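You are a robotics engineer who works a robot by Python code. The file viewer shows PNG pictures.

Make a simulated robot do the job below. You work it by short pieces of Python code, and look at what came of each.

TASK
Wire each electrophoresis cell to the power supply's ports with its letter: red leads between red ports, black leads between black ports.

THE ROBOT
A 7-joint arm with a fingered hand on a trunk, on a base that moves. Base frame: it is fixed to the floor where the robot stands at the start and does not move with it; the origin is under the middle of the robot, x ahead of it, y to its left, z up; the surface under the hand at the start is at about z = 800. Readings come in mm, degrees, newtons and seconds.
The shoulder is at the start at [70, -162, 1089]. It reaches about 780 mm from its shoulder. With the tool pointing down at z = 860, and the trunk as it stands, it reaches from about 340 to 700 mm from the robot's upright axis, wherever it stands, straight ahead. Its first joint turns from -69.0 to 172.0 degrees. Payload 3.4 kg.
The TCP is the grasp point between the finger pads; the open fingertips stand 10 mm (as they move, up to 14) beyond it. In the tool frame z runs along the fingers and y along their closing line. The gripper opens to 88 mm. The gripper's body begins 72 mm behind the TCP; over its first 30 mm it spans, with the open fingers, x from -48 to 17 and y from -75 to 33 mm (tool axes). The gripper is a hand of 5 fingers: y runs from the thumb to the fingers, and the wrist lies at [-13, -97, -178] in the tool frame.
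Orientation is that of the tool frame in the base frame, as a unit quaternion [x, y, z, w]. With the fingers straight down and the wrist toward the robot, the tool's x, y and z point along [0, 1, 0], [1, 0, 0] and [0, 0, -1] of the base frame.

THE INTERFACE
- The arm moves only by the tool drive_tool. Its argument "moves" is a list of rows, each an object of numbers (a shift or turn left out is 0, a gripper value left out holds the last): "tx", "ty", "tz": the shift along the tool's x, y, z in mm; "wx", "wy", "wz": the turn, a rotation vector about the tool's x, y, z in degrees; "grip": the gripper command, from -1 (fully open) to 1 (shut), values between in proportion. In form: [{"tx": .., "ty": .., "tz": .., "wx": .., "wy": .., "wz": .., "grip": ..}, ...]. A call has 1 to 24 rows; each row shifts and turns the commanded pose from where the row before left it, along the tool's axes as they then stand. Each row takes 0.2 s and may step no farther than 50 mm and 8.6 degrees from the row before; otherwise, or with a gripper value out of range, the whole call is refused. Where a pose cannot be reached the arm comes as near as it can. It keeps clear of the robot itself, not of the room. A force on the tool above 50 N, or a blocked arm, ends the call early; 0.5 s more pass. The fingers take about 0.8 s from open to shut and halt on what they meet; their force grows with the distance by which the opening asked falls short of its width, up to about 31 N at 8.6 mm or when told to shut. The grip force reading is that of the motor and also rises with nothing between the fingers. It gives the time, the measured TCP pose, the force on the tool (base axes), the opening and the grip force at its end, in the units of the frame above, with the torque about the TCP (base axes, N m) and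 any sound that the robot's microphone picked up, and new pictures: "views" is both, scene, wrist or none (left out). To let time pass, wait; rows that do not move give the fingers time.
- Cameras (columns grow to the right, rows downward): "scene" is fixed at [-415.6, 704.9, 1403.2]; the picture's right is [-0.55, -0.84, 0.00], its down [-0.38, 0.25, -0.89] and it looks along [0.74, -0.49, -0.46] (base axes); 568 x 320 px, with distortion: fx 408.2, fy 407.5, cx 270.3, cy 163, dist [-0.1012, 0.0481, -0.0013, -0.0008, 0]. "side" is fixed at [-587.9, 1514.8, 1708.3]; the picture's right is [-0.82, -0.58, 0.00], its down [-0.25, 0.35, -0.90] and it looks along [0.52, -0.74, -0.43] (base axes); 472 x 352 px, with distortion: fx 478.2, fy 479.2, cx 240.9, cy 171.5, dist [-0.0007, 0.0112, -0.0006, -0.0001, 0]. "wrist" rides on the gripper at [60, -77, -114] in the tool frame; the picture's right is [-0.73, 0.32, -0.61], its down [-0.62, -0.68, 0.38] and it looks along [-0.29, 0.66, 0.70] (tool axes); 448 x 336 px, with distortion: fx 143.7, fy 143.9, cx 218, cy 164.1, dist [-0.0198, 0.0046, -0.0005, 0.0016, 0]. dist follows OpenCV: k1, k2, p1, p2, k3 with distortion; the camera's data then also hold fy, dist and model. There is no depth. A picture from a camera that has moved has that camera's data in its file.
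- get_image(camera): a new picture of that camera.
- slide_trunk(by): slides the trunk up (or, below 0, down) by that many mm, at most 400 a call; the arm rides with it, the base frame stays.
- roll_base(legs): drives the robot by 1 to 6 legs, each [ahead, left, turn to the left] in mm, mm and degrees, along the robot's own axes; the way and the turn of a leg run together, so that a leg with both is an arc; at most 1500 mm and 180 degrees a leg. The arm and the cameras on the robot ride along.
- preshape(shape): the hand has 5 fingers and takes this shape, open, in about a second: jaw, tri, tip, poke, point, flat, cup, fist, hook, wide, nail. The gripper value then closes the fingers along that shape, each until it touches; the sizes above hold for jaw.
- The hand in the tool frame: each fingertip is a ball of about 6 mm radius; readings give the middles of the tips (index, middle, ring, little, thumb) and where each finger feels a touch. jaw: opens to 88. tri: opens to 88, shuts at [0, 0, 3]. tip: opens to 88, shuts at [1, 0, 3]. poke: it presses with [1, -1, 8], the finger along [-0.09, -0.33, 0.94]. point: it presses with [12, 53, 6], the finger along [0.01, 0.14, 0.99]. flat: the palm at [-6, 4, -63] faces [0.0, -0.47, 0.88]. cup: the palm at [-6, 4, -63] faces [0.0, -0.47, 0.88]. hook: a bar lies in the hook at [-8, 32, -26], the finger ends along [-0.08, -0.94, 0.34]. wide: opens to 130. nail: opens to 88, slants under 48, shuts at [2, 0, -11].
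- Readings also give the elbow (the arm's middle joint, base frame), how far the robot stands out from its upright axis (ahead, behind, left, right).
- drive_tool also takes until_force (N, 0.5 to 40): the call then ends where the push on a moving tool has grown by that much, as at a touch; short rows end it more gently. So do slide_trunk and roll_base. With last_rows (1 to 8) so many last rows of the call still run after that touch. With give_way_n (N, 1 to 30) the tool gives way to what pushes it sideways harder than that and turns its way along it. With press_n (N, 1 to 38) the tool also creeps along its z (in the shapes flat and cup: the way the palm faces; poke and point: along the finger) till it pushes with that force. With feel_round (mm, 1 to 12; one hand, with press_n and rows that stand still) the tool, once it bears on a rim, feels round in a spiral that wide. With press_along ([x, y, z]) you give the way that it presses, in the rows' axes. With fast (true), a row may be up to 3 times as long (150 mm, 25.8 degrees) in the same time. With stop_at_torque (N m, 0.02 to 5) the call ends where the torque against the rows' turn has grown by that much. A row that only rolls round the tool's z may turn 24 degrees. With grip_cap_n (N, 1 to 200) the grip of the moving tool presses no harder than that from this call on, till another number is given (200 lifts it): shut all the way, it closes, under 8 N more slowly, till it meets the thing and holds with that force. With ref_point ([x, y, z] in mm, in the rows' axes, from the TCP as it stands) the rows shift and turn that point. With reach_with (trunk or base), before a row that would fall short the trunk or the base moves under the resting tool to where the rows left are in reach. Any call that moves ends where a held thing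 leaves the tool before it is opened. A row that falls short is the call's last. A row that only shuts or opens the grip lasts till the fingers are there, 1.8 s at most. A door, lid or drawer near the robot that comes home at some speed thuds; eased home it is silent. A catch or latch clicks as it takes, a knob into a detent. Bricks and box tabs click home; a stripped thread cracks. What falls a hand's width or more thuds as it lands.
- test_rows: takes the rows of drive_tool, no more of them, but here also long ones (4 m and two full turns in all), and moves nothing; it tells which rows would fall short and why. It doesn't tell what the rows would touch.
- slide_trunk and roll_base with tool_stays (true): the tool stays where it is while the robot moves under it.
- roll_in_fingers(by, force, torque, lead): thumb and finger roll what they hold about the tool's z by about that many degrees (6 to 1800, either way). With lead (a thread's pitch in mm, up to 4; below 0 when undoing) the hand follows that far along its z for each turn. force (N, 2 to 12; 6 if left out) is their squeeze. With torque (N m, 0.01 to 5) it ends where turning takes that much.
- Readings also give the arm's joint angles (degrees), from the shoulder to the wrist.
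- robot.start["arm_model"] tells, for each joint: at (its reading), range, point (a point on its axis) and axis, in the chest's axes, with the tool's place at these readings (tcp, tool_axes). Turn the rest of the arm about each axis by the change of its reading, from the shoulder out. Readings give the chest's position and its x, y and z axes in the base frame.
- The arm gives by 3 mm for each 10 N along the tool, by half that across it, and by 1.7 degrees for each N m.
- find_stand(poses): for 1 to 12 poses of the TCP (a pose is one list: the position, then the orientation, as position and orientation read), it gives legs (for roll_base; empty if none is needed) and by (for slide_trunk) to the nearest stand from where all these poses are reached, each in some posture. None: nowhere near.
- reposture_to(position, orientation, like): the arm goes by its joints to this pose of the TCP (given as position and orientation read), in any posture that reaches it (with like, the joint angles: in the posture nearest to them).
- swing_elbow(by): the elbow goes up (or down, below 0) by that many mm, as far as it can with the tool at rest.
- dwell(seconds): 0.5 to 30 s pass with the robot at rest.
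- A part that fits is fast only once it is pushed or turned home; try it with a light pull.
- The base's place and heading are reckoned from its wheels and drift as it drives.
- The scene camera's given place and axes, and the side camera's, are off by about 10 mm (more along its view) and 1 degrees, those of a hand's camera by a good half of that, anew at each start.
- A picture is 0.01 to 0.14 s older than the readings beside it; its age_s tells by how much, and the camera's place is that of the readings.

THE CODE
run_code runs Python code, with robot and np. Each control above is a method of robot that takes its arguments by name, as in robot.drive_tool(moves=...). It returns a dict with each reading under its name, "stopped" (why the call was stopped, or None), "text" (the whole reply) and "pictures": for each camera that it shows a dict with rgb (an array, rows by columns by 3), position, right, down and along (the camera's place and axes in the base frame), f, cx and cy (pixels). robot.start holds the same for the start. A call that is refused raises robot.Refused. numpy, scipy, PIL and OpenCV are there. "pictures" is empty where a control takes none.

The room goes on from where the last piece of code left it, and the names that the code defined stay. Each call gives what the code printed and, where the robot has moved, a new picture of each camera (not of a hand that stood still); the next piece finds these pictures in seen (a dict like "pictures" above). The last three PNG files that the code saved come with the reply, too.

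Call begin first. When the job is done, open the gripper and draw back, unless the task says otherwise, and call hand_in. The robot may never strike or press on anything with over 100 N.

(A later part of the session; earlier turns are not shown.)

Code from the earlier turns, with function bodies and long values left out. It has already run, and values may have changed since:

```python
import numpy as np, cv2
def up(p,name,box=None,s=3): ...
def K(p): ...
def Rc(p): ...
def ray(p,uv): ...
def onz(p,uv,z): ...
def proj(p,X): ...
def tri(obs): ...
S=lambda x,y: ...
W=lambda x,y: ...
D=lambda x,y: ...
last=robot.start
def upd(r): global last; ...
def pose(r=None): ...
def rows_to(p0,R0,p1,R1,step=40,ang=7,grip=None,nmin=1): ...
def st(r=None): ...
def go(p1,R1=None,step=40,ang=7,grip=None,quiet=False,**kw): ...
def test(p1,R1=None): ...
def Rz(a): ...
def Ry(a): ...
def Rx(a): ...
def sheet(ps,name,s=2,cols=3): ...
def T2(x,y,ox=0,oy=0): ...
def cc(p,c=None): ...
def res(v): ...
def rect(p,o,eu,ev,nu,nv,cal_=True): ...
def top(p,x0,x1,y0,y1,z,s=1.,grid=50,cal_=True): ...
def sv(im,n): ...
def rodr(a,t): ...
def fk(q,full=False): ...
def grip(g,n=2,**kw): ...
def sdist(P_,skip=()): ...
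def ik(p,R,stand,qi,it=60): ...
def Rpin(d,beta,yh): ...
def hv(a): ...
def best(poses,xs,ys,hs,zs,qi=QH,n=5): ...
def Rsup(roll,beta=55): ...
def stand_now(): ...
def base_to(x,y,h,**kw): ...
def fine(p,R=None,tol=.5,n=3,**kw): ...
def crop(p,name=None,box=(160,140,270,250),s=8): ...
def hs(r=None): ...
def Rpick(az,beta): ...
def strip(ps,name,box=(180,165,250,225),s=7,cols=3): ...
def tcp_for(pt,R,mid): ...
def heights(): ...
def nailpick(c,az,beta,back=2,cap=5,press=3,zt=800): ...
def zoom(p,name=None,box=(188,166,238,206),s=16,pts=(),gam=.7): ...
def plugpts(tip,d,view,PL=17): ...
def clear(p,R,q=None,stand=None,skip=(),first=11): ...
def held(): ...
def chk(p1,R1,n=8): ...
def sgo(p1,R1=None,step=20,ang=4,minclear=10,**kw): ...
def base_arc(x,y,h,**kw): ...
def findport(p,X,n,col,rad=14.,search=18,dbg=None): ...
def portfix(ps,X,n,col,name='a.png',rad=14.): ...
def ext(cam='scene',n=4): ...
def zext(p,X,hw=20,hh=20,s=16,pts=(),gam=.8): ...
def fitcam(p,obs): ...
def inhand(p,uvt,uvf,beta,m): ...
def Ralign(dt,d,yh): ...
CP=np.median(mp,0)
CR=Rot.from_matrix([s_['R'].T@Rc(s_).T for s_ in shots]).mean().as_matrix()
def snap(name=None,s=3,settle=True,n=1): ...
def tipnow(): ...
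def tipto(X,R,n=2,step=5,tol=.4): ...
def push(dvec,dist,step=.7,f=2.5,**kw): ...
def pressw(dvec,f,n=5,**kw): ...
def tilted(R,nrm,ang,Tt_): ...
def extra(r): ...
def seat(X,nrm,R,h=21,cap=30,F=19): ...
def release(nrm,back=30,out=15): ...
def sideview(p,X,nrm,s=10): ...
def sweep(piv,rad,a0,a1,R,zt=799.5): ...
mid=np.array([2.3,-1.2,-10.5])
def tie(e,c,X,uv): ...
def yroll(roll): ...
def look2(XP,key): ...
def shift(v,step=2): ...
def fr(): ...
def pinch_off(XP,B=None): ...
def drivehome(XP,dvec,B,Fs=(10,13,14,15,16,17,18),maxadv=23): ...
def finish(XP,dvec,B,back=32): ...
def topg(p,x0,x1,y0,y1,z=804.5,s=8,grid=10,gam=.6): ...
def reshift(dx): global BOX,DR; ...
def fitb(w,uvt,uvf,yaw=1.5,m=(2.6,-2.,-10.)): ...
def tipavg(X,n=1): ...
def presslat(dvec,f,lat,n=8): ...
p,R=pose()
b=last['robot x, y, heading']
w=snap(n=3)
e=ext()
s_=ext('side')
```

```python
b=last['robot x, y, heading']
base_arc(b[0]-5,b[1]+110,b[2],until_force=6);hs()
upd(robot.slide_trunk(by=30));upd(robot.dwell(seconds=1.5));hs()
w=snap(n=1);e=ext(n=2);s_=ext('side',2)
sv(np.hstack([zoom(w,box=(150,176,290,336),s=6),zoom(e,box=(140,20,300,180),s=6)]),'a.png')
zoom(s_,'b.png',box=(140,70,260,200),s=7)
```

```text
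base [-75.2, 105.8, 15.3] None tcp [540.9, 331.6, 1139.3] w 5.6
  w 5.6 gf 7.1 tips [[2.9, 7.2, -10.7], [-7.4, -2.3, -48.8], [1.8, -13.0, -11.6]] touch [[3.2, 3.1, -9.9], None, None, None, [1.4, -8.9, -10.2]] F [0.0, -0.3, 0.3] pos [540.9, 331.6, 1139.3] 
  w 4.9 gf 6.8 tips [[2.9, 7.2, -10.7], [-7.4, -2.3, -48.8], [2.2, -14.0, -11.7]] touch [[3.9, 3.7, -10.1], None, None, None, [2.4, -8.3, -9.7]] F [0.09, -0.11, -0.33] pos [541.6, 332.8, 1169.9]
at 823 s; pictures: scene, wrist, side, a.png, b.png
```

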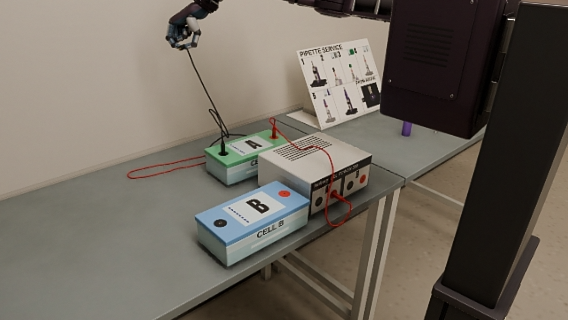

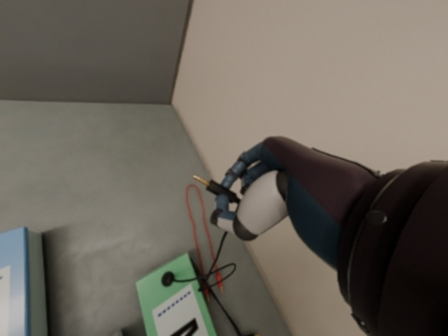

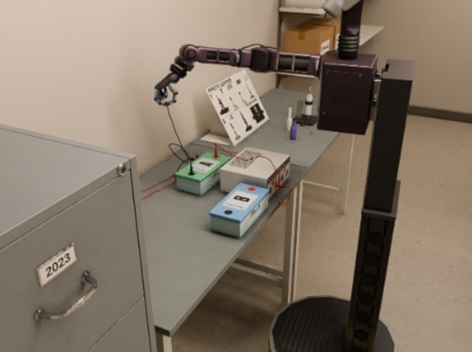

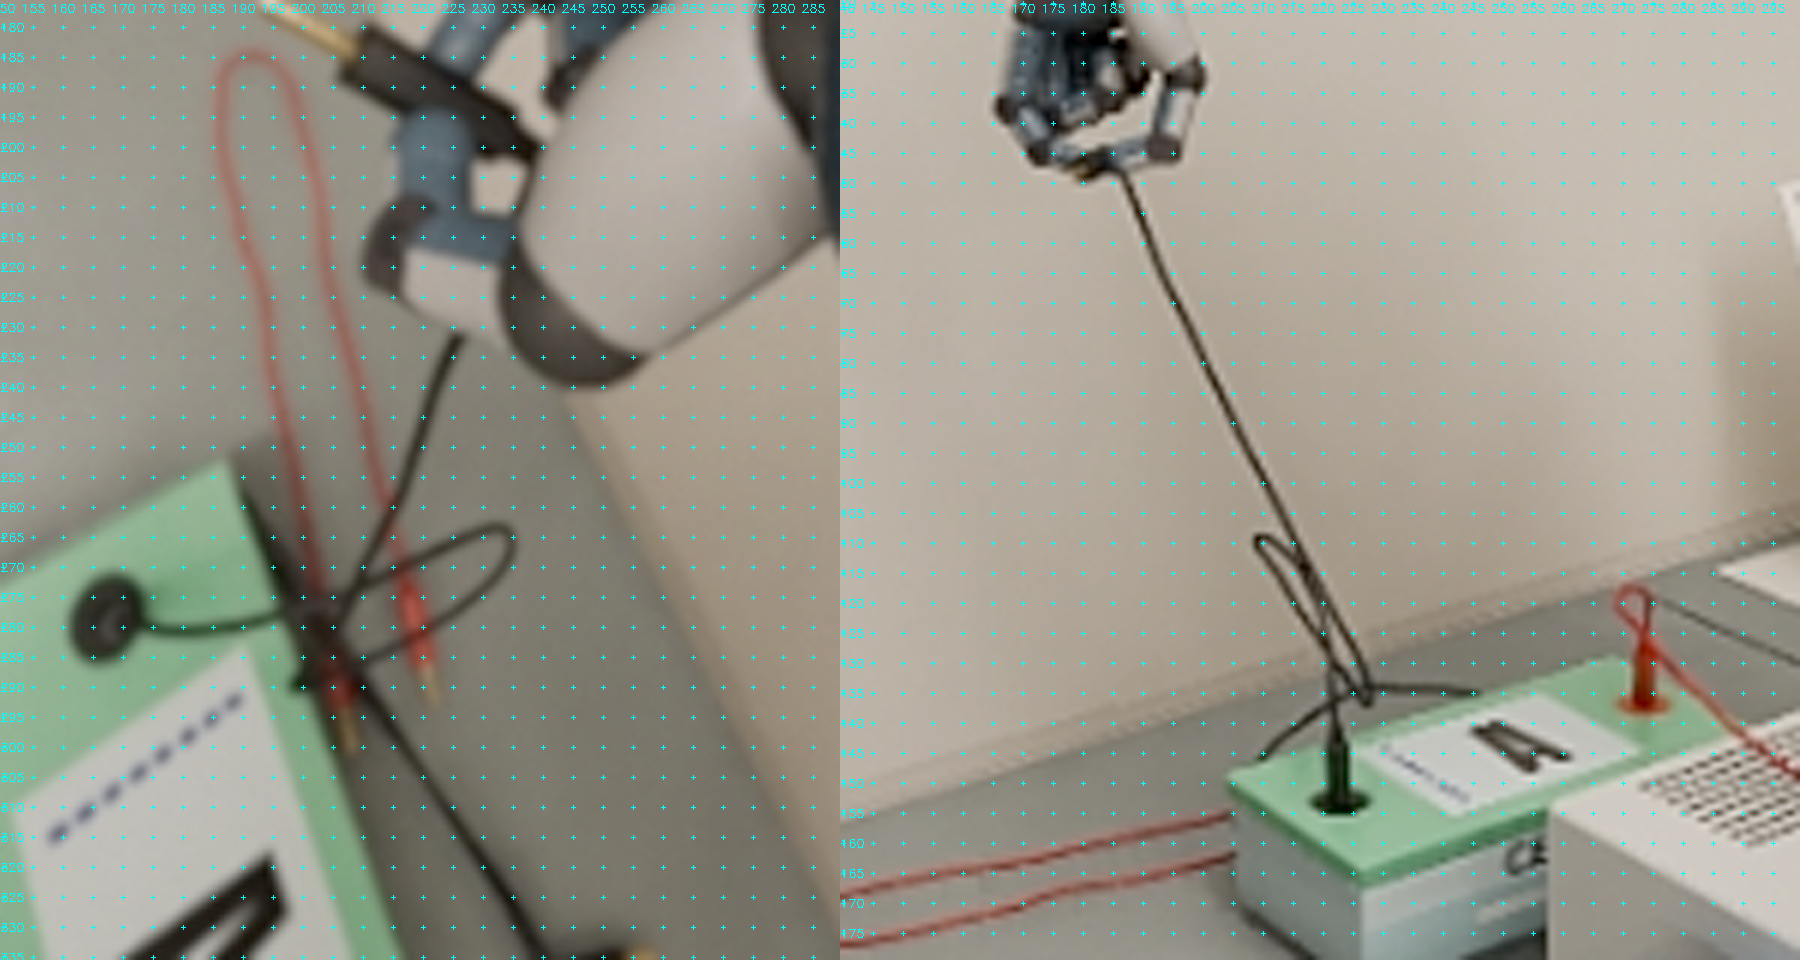

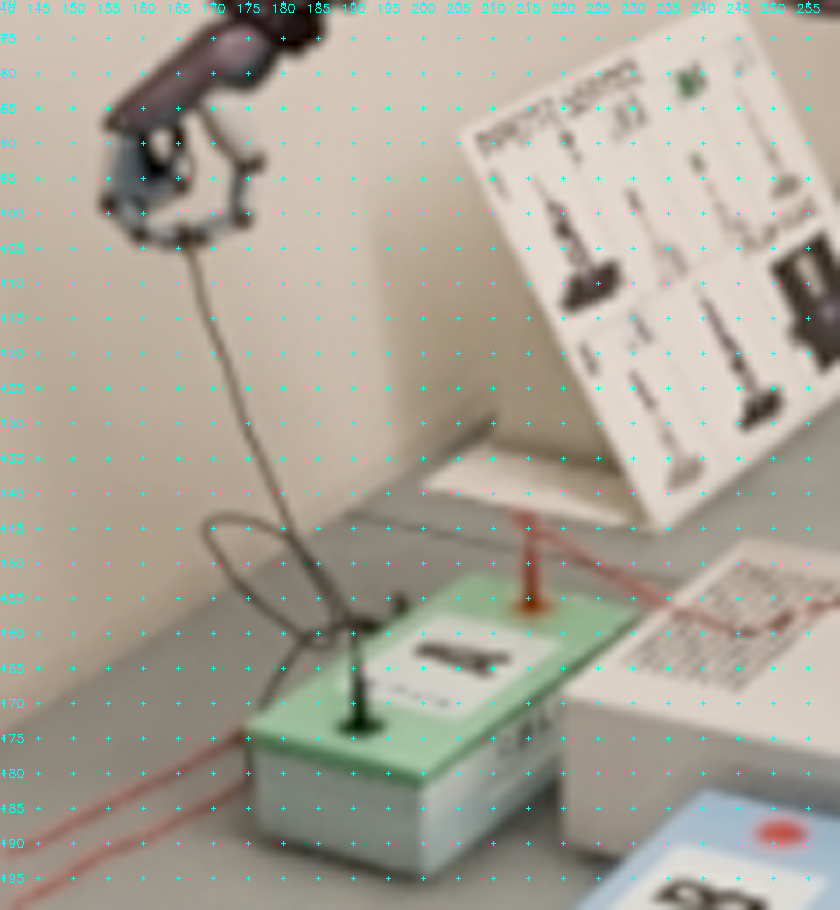

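```python
print(stand_now())
Rl=Rpick(137,75)
ps=[(tcp_for([480,440,805],Rl,mid),Rl),(tcp_for([520,370,1000],Rl,mid),Rl)]
o=best(ps,[-150,-110],[106,200,280],[0,15],[1120,1200],n=8)
```

```text
(-75.2, 105.7, 15.3, 1303.8)
(np.float64(36.5), (-110, 280, 15, 1200), (54.1, 'cellA', 22), [array([  68.,   14., -101.,   45.,  109.,  -27.,  -10.]), array([  91.,   31., -101.,   64.,  112.,  -44.,   -2.])])
(np.float64(29.4), (-110, 280, 15, 1120), (54.1, 'cellA', 22), [array([  81.,   20., -108.,   61.,  104.,  -28.,    7.]), array([ 99.,  31., -99.,  64., 114., -52.,   1.])])
(np.float64(27.0), (-110, 200, 15, 1120), (54.1, 'cellA', 22), [array([  76.,    4., -101.,   41.,  104.,  -34.,    3.]), array([ 97.,  17., -97.,  52., 111., -52.,   3.])])
(np.float64(22.6), (-150, 280, 15, 1120), (54.1, 'cellA', 22), [array([ 76.,  13., -97.,  40., 112., -38., -13.]), array([ 96.,  22., -95.,  42., 119., -58., -13.])])
(np.float64(16.1), (-110, 280, 0, 1120), (54.1, 'cellA', 22), [array([ 74.,  -7., -96.,  33., 108., -40., -14.]), array([ 95.,   3., -92.,  39., 116., -59., -12.])])
at 823 s; pictures: none, as the robot has not moved
```

```python
upd(robot.slide_trunk(by=-110));hs()
base_arc(-110,270,15.3,tool_stays=True);hs()
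p,R=pose()
sgo([520,400,960],R,step=10);hs()
w=snap('a.png')
```

```text
w 4.9 gf 7.3 tips [[2.9, 7.2, -10.7], [-7.4, -2.3, -48.8], [1.9, -11.8, -11.8]] touch [[2.4, 4.1, -10.3], None, None, None, [2.2, -8.3, -10.2]] F [0.0, -1.0, 0.5] pos [540.8, 333.5, 1060.8] 
base [-113.6, 269.7, 15.4] None tcp [542.7, 329.2, 1060.3] w 5.8
  w 5.8 gf 7.2 tips [[2.9, 7.2, -10.7], [-7.4, -2.3, -48.8], [1.3, -12.7, -12.8]] touch [[2.3, 3.3, -10.2], None, None, None, [1.9, -8.2, -10.8]] F [0.8, 0.0, -1.1] pos [542.7, 329.2, 1060.3] 
at [518.7 400.5 960.5] J [ 75.  23. -74.  60.  84. -54.   4.] clear ((165.7, 'cellA', 14), 17, np.float64(0.0)) w 5.8 gf 7.6
  w 5.8 gf 7.6 tips [[2.9, 7.2, -10.7], [-7.4, -2.3, -48.8], [1.3, -12.7, -12.8]] touch [[3.5, 3.0, -11.2], None, None, None, [1.8, -8.4, -10.9]] F [-0.2, -0.1, -0.1] pos [518.7, 400.5, 960.5]
at 833 s; pictures: scene, wrist, side, a.png
```

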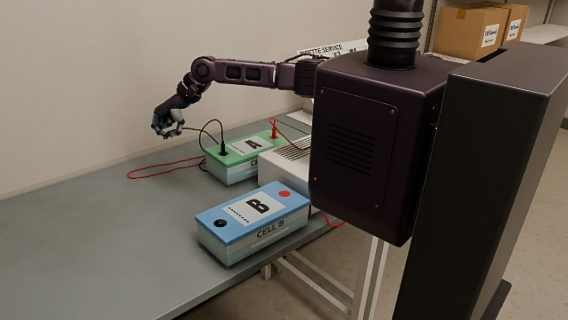

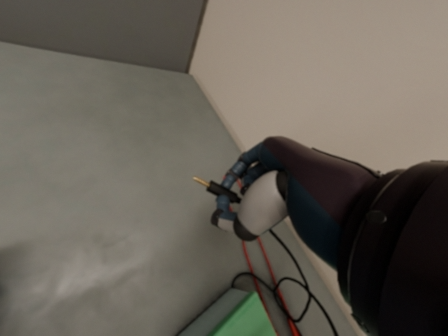

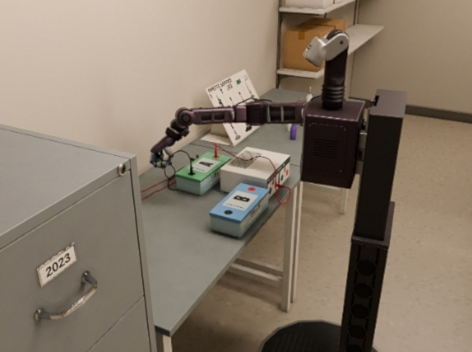

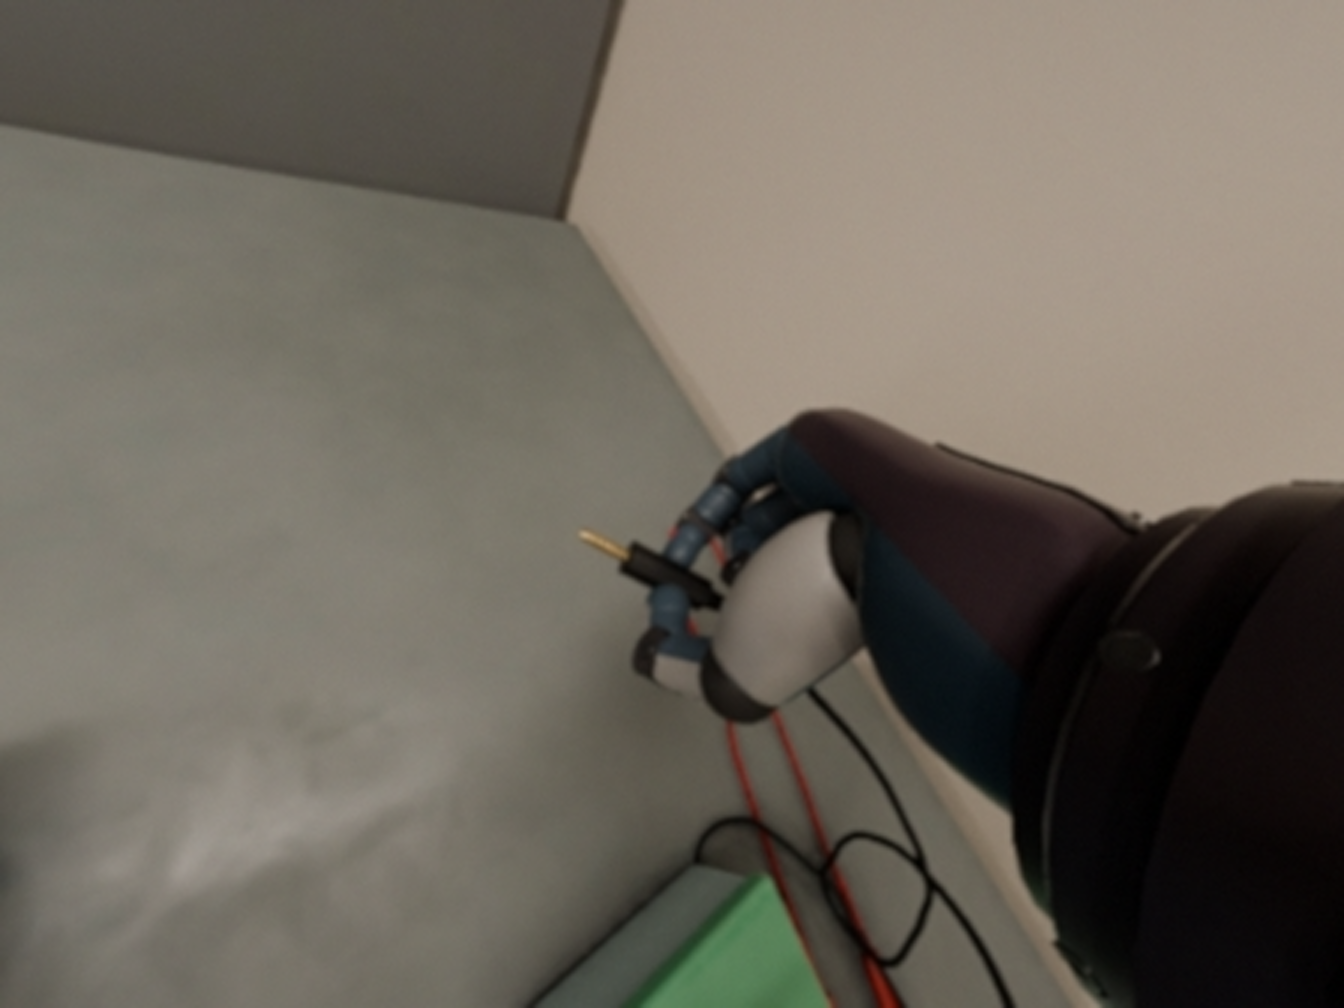

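```python
w=snap(n=3);e=ext(n=4);s_=ext('side',4)
zoom(w,'a.png',box=(200,215,360,336),s=7)
zoom(e,'b.png',box=(140,95,290,195),s=8)
zoom(s_,'c.png',box=(140,125,240,205),s=10)
```

```text
at 833 s; pictures: scene, wrist, side, a.png, b.png, c.png
```

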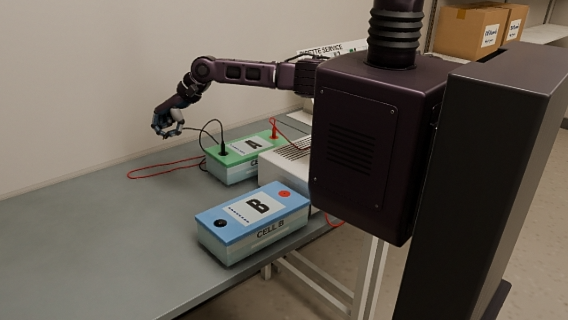

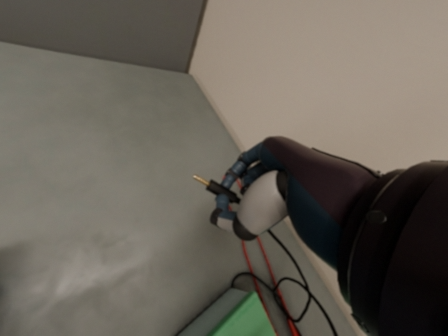

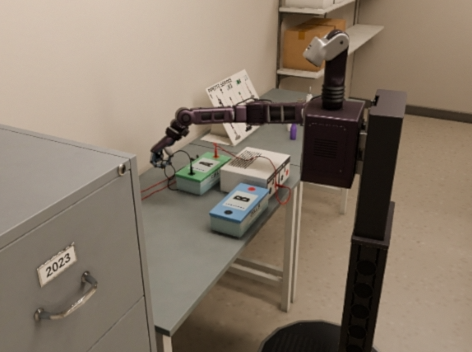

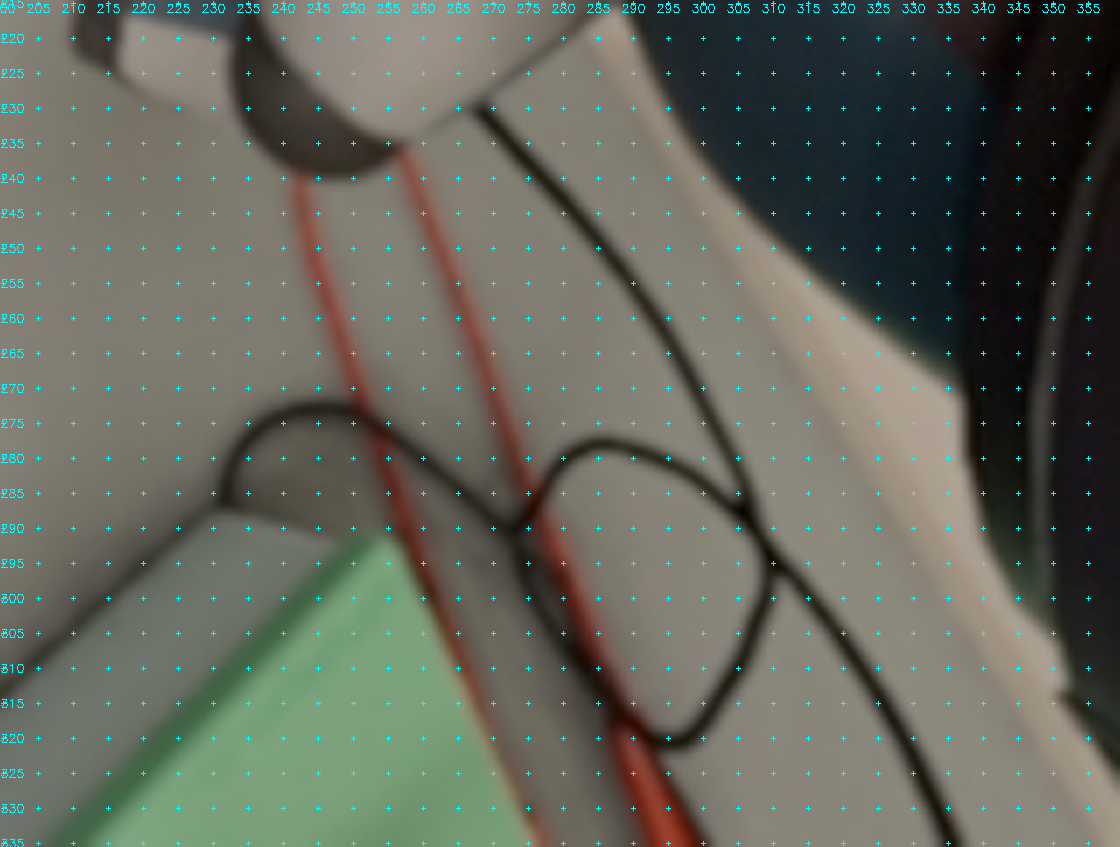

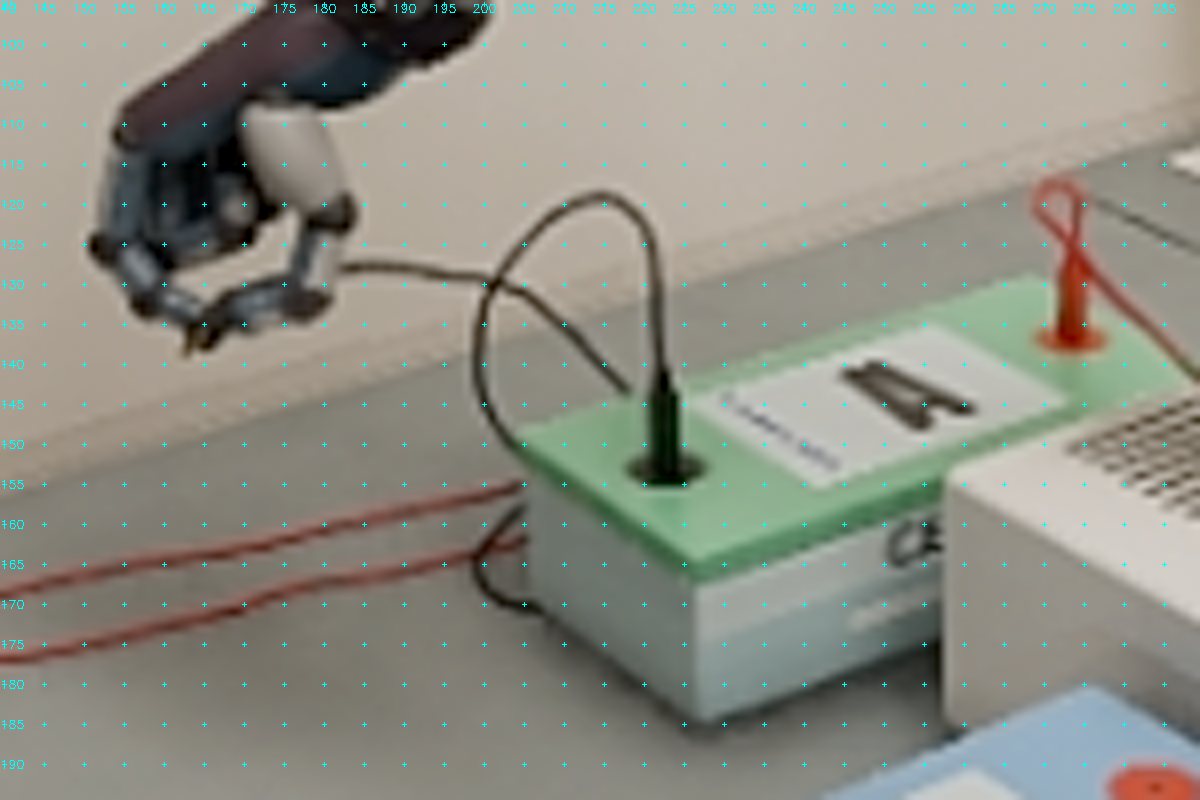

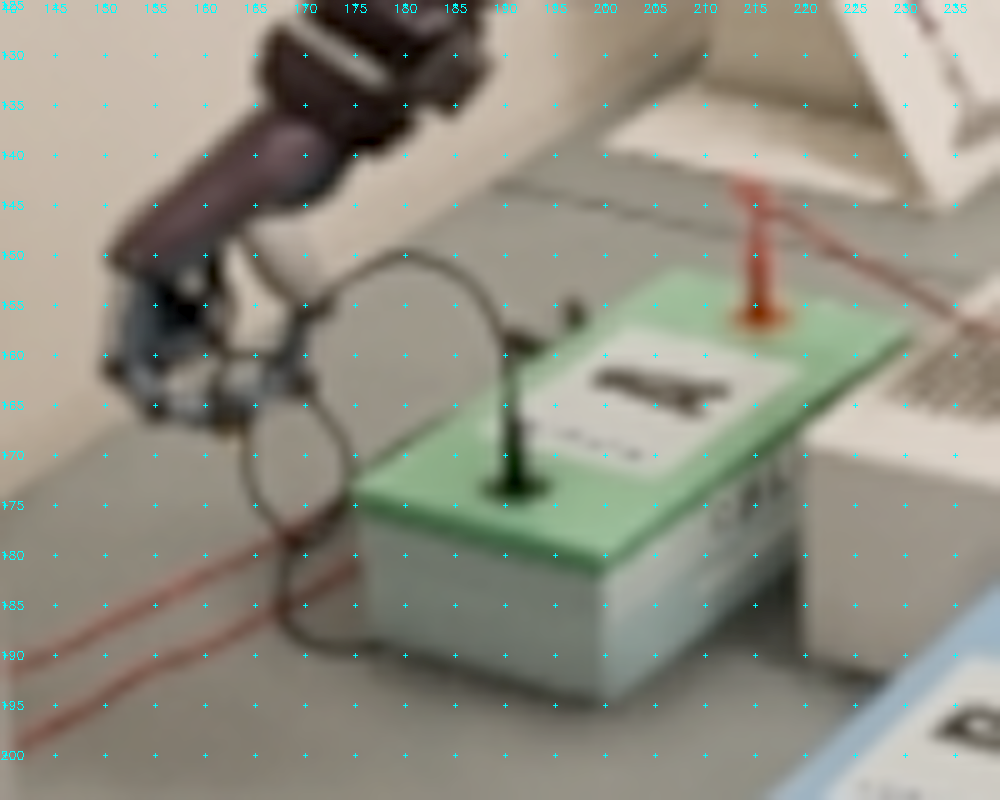

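```python
Rl=Rpick(137,73)
sgo(tcp_for([480,440,880],Rl,mid),Rl,step=10)
sgo(tcp_for([470,450,822],Rl,mid),Rl,step=8,minclear=3);hs()
r=push([0,0,-1],24,1,2);hs();print(r['stopped'],heights())
grip(0.45,4);hs()
shift([0,0,40],5)
w=snap('a.png')
```

```text
pos [480.3 441.9 865.9] F [ 0.2  0.  -0.9] w 5.3 gf 7.0 J [ 66.  18. -77.  58.  81. -44.   7.] stop None
   err 3.4 mm 0.5 deg
at [480.3 441.9 865.9] J [ 66.  18. -77.  58.  81. -44.   7.] clear ((104.6, 'cellA', 15), 28, np.float64(0.0)) w 5.3 gf 7.0
at [469.6 451.9 814. ] J [ 60.  13. -75.  49.  82. -39.  -1.] clear ((70.3, 'cellA', 22), 36, np.float64(0.0)) w 5.9 gf 7.1
  w 5.9 gf 7.1 tips [[2.9, 7.2, -10.7], [-7.4, -2.3, -48.8], [1.9, -12.5, -12.8]] touch [[2.9, 2.9, -10.1], None, None, None, [1.8, -8.0, -11.2]] F [1.3, 0.2, 0.2] pos [469.6, 451.9, 814.0] 
  w 6.3 gf 8.9 tips [[2.7, 7.3, -10.7], [-7.4, -2.3, -48.8], [1.9, -12.5, -12.8]] touch [[2.6, 2.3, -11.3], None, None, None, [2.8, -8.4, -11.1]] F [-1.3, -0.3, 1.0] pos [470.2, 452.6, 795.7] 
stopped in row 21: the force on the tool changed by as much as was asked; the commanded pose now lies on the row's line, as far along as the tool got [806.7, 840.1, 841.1, 843.0, 808.5]
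  w 25.3 gf 0.1 tips [[1.4, 18.3, -10.6], [-7.0, -2.7, -40.0], [2.2, -18.6, -11.5]] touch None F [-0.17, -0.02, 0.36] pos [470.3, 452.7, 795.5]
at 847 s; pictures: scene, wrist, side, a.png
```

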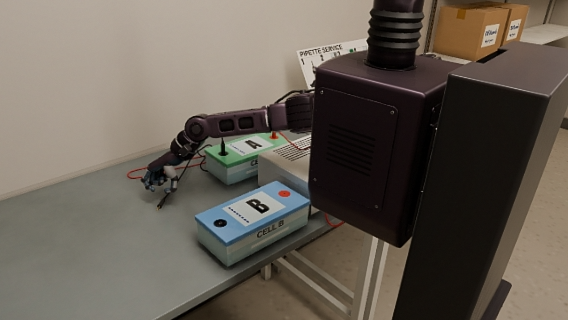

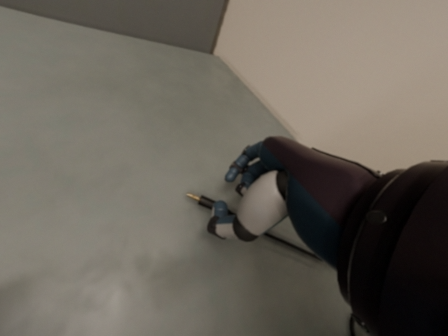

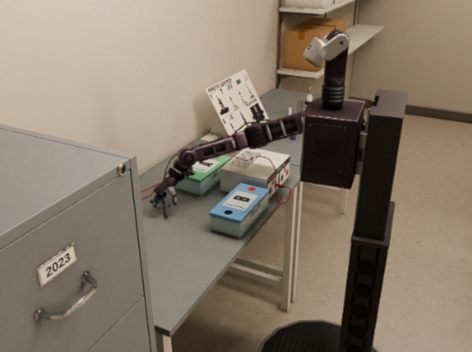

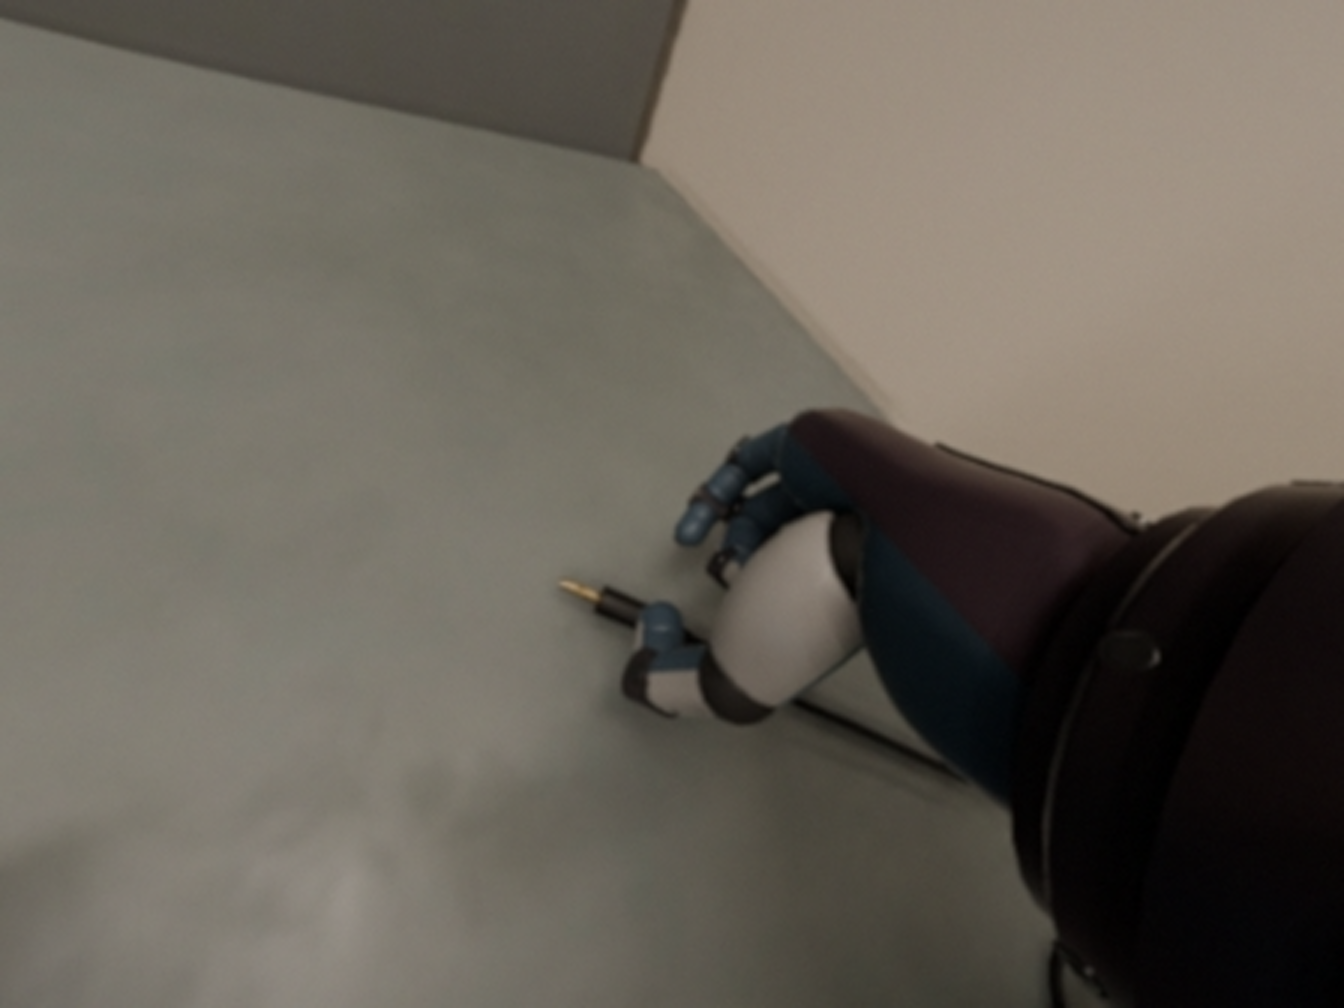

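```python
reshift([0,0])
p,R=pose()
upd(robot.slide_trunk(by=60))
sgo([500,420,1040],R,step=25)
Rv=Rpick(100,85)
sgo([650,230,1030],Rv,step=25,ang=6)
w1=snap('a.png',n=3)
sv(topg(w1,480,780,0,520,z=802,s=2.4,grid=50),'b.png')
```

```text
at [ 498.8  419.7 1040.8] J [ 75.  23. -71.  64.  84. -57.   9.] clear ((138.9, 'cellA', 15), 27, np.float64(0.0)) w 25.3 gf 0.1
at [ 651.9  229.2 1030.1] J [ 81.  23. -74.  31.  71. -52.  15.] clear ((141.8, 'wall', 14), 24, np.float64(0.0)) w 25.3 gf 0.1
at 853 s; pictures: scene, wrist, side, a.png, b.png
```

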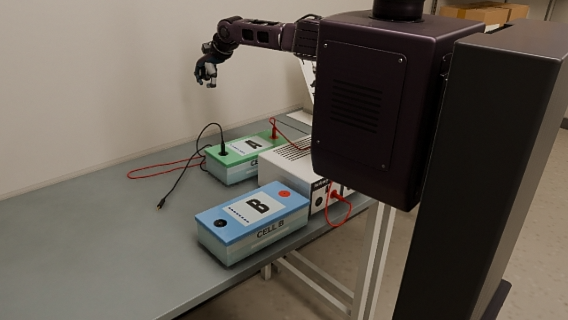

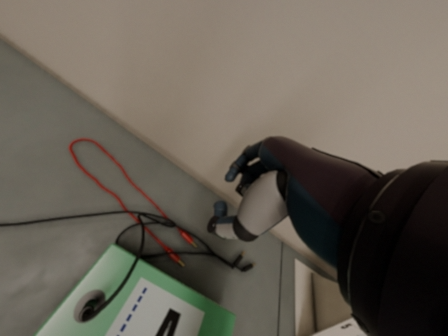

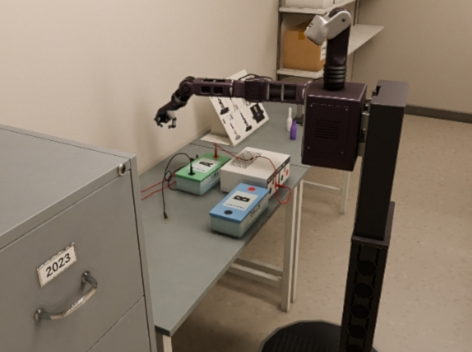

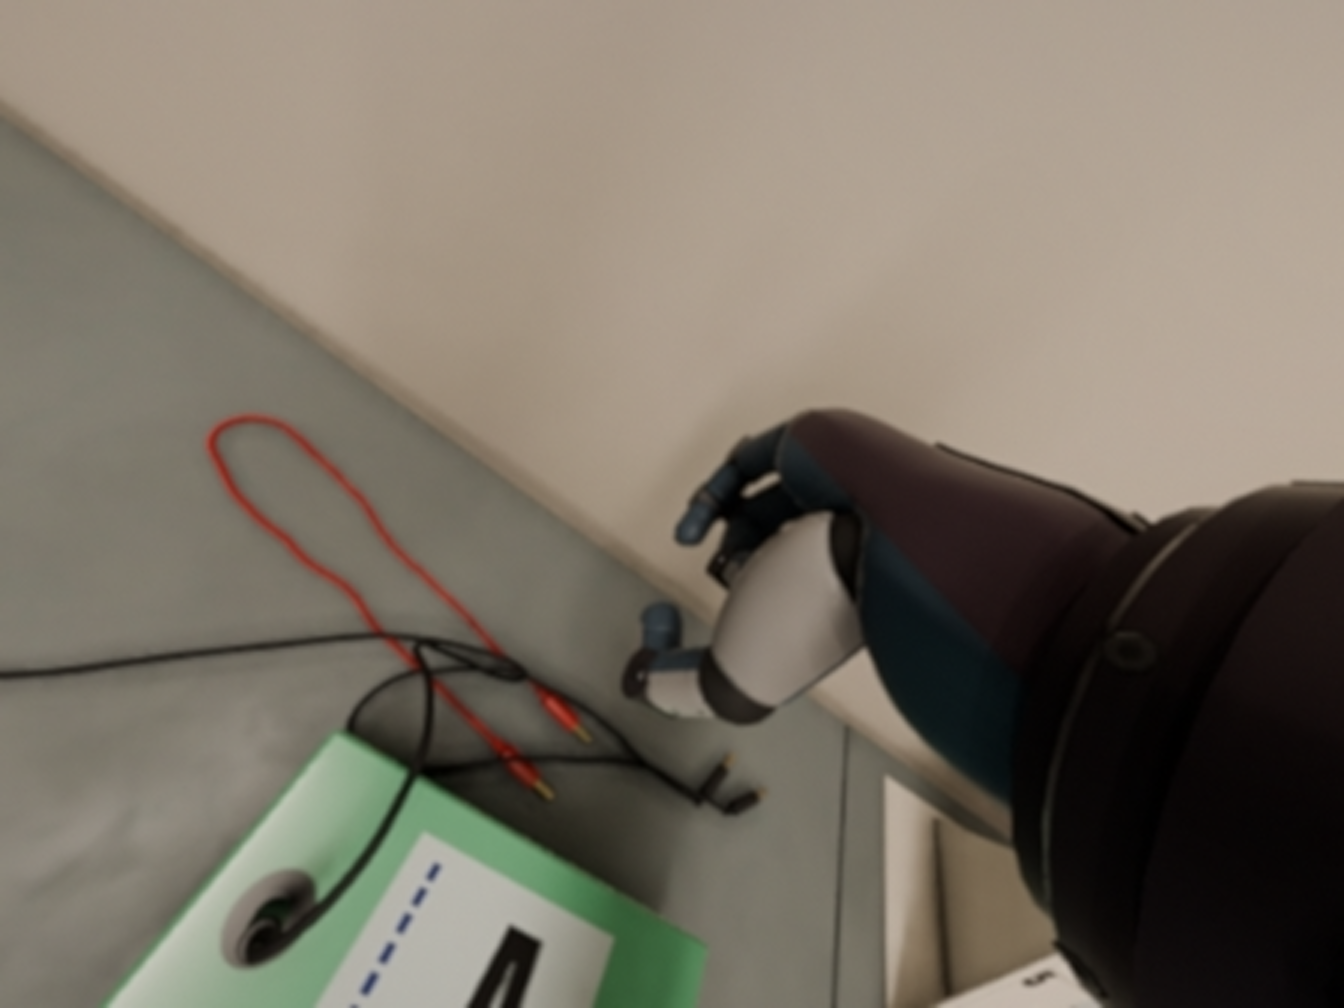

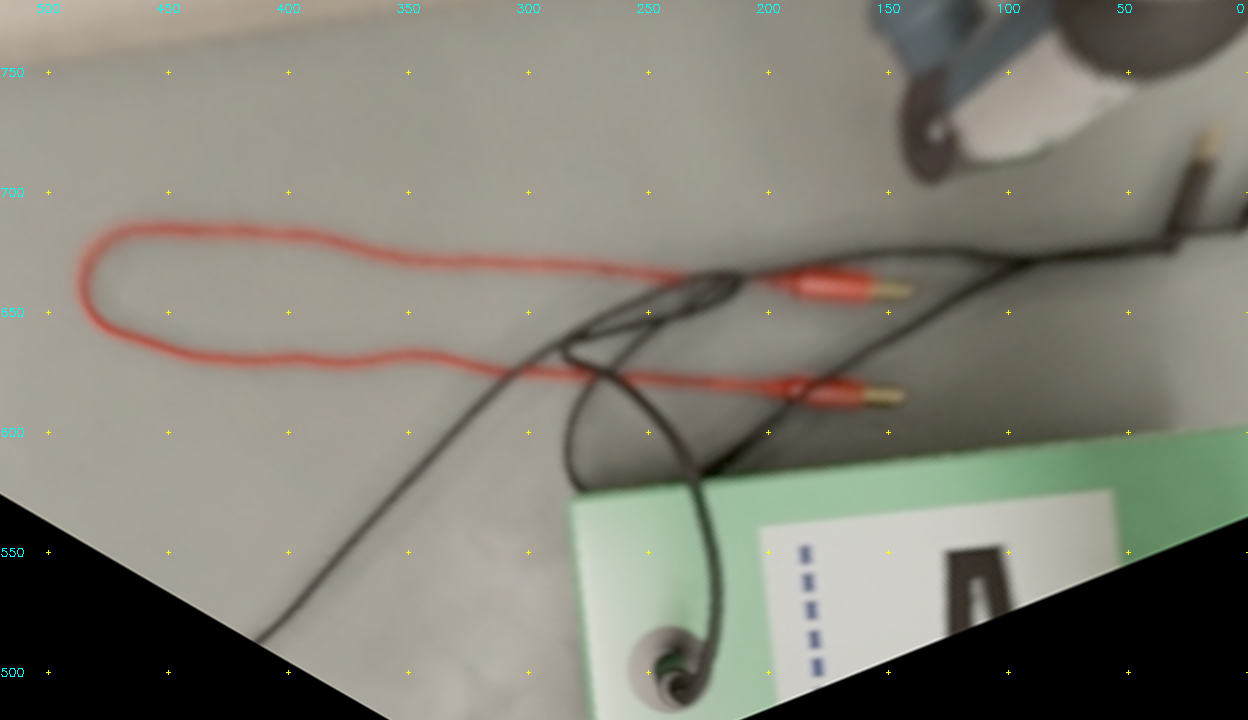

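```python
def Rlook(cam,target,az):
    # tool orientation with camera axis on target, nearest to Rpick(az,85)
    R0=Rpick(az,85);a=R0@CR[:,2] if False else R0@np.array([-0.29,0.66,0.70]);a/=np.linalg.norm(a)
    d=np.array(target,float)-cam;d/=np.linalg.norm(d)
    return a,d
Rv=Rpick(60,90)
for P in ([680,330,960],[690,300,930]):
    print(P,chk(np.array(P,float),Rv),test(P,Rv)[:60],np.array(P)+Rv@CP)
Rv2=Rpick(130,90)
for P in ([700,200,960],[690,180,960]):
    print(P,chk(np.array(P,float),Rv2),test(P,Rv2)[:60],np.array(P)+Rv2@CP)
```

```text
[680, 330, 960] ((102.1, 'wall', 14), 12, np.float64(99.8)) would fall short: row 1, 2 (row 1: the arm is stretched; sho [ 643.1  421.2 1072.6]
[690, 300, 930] ((96.4, 'wall', 14), 0, np.float64(114.0)) would fall short: row 1, 2 (row 1: the arm is stretched; sho [ 653.1  391.2 1042.6]
[700, 200, 960] ((87.8, 'wall', 14), 4, np.float64(116.7)) would fall short: row 1, 2 (row 1: the arm is stretched; sho [ 601.7  196.5 1072.6]
[690, 180, 960] ((100.5, 'wall', 14), 5, np.float64(99.2)) would fall short: row 1, 2 (row 1: the arm is stretched; sho [ 591.7  176.5 1072.6]
at 853 s; pictures: scene, wrist, side
```

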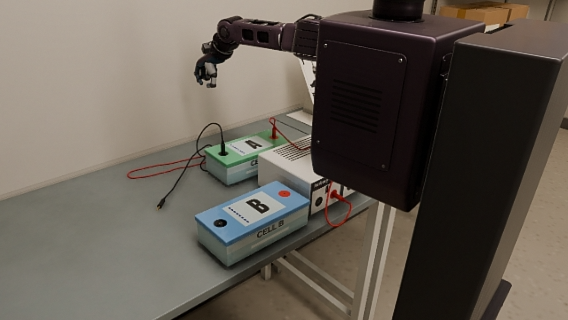

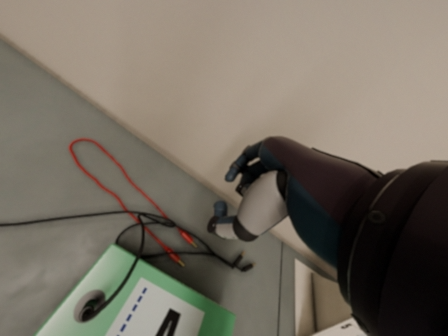

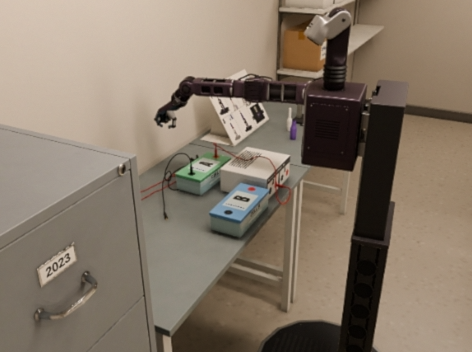

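```python
base_arc(-10,290,15,tool_stays=True);st();print(stand_now())
Rv=Rpick(70,90)
sgo([680,330,1000],Rv,step=25,ang=6)
sgo([685,320,930],Rv,step=15,ang=6)
w2=snap('a.png',n=3)
```

```text
base [-4.2, 287.6, 15.0] None tcp [651.1, 230.9, 1030.5] w 25.3
pos [ 651.1  230.9 1030.5] F [ 0.1 -0.6 -0.1] w 25.3 gf 0.1 J [ 76.  48. -78.  84.  58. -60.  48.] stop None
(-4.2, 287.6, 15.0, 1259.1)
at [ 679.6  331.7 1001.9] J [ 81.  18. -90.  57.  48. -75.  81.] clear ((102.2, 'wall', 14), 10, np.float64(0.0)) w 25.3 gf 0.0
at [684.5 318.5 929.6] J [ 74.  16. -90.  48.  44. -66.  81.] clear ((98.7, 'wall', 14), 8, np.float64(0.0)) w 25.3 gf 0.1
at 860 s; pictures: scene, wrist, side, a.png
```

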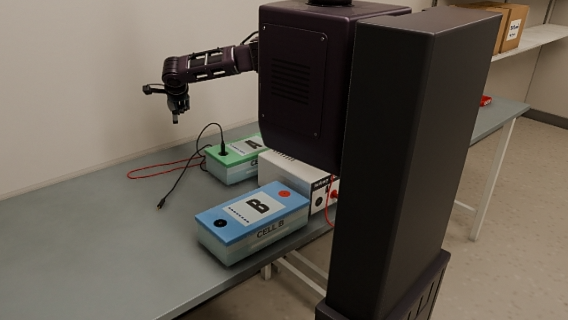

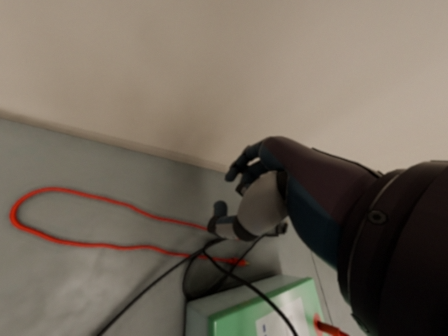

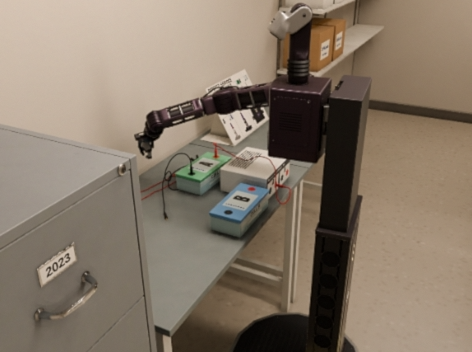

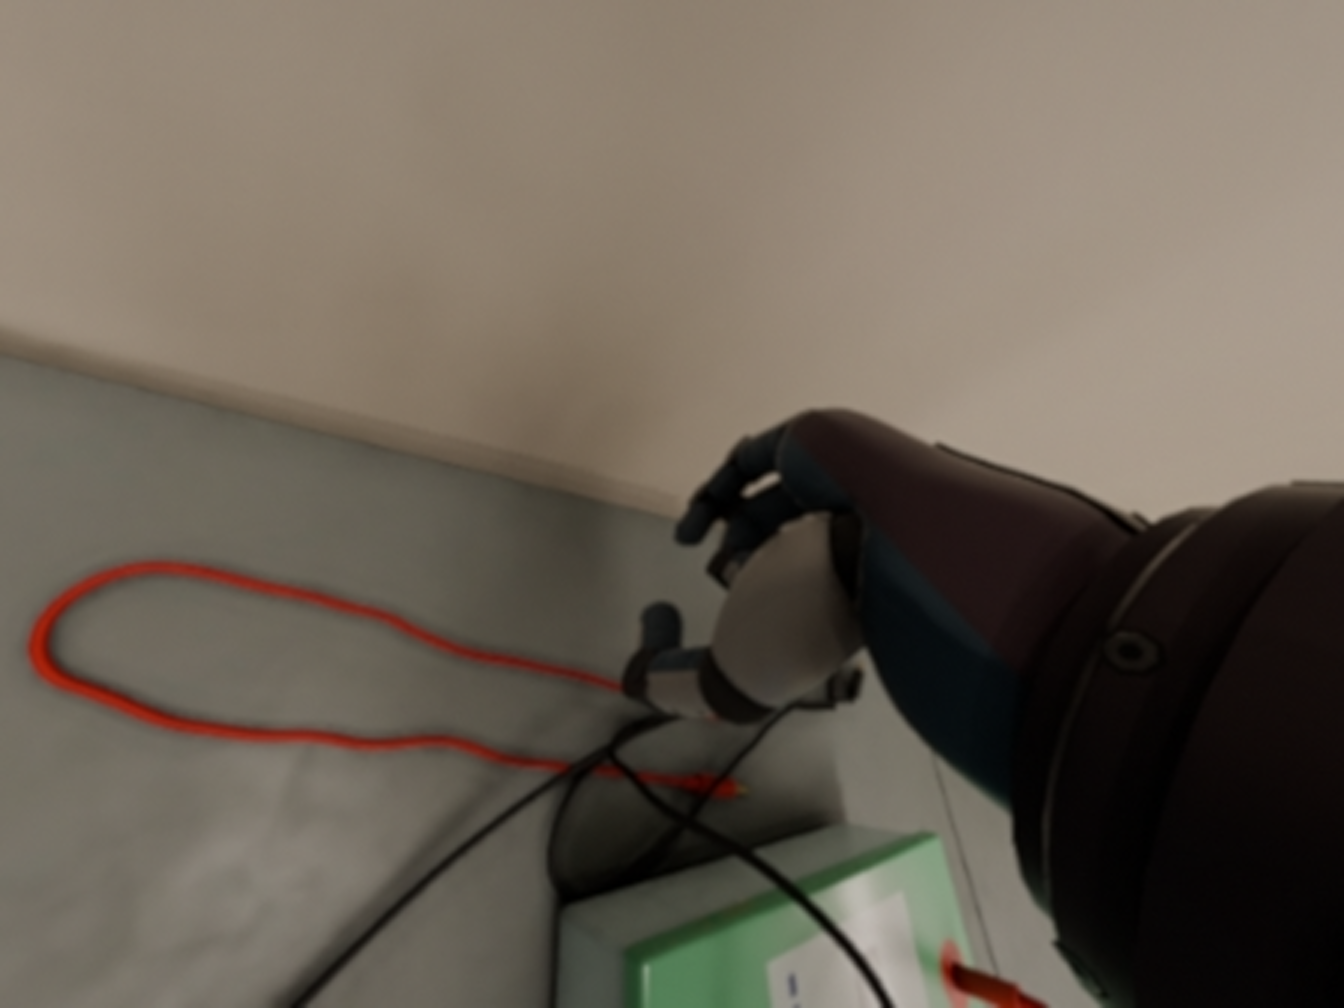

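```python
sgo([700,290,1010],Rpick(90,88),step=20,ang=6)
sgo([715,170,1010],Rpick(110,88),step=20,ang=6)
sgo([720,150,930],Rpick(110,88),step=15,ang=6)
w3=snap(n=3)
sgo([715,100,900],Rpick(145,85),step=15,ang=6)
w4=snap(n=3)
up(w3,'a.png',None,3);up(w4,'b.png',None,3)
```

```text
at [ 700.9  289.5 1009.4] J [ 81.  29. -88.  61.  54. -60.  58.] clear ((86.7, 'wall', 14), 16, np.float64(0.0)) w 25.3 gf 0.1
at [ 716.   172.  1010.4] J [ 79.  43. -82.  55.  80. -48.   8.] clear ((82.9, 'wall', 14), 24, np.float64(0.0)) w 25.3 gf 0.1
at [718.3 149.3 928. ] J [ 69.  38. -79.  41.  85. -40.  -4.] clear ((80.7, 'wall', 14), 34, np.float64(0.0)) w 25.3 gf 0.1
NOT MOVED would fall short: row 1, 2 (row 1: the arm is stretched; short by 10.0 mm and 6.0 degrees; no clear posture reaches the last pose from here; it does with the base 100.0 mm ahead and 0.0 to the left and the trunk moved by -150.0; with reach_with the robot looks for a place from which the rows are in  ((74.8, 'wall', 14), 1, np.float64(67.9))
Traceback (most recent call last):
  File "code108", line 6, in <module>
    sgo([715,100,900],Rpick(145,85),step=15,ang=6)
    ~~~^^^^^^^^^^^^^^^^^^^^^^^^^^^^^^^^^^^^^^^^^^^
  File "code37", line 13, in sgo
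    print('NOT MOVED',t[:300],c);raise RuntimeError('check')
                                 ^^^^^^^^^^^^^^^^^^^^^^^^^^^
RuntimeError: check
at 865 s; pictures: scene, wrist, side
```

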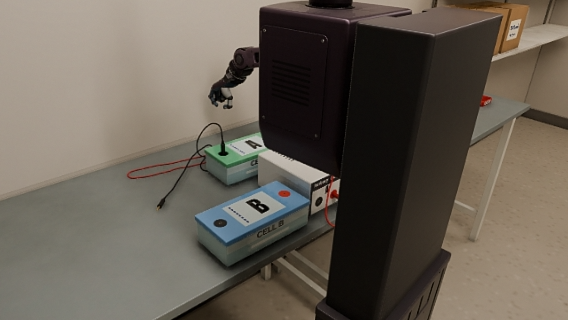

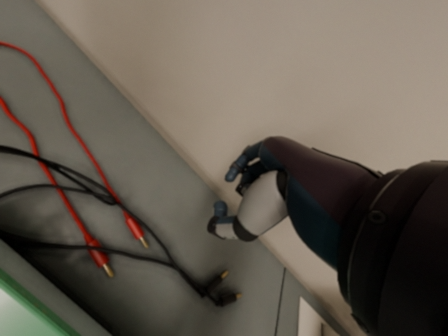

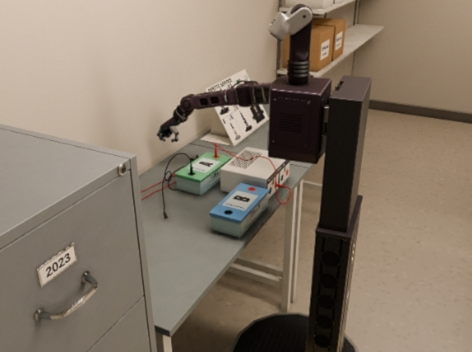

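```python
zoom(w3,'a.png',box=(0,120,260,320),s=5)
sgo([660,150,1000],Rpick(130,80),step=15,ang=6)
w4=snap(n=3)
up(w4,'b.png',None,3)
```

```text
at [ 660.9  149.3 1000.4] J [ 72.  51. -72.  58. 102. -55. -24.] clear ((88.1, 'wall', 14), 27, np.float64(0.0)) w 25.3 gf 0.1
at 867 s; pictures: scene, wrist, side, a.png, b.png
```

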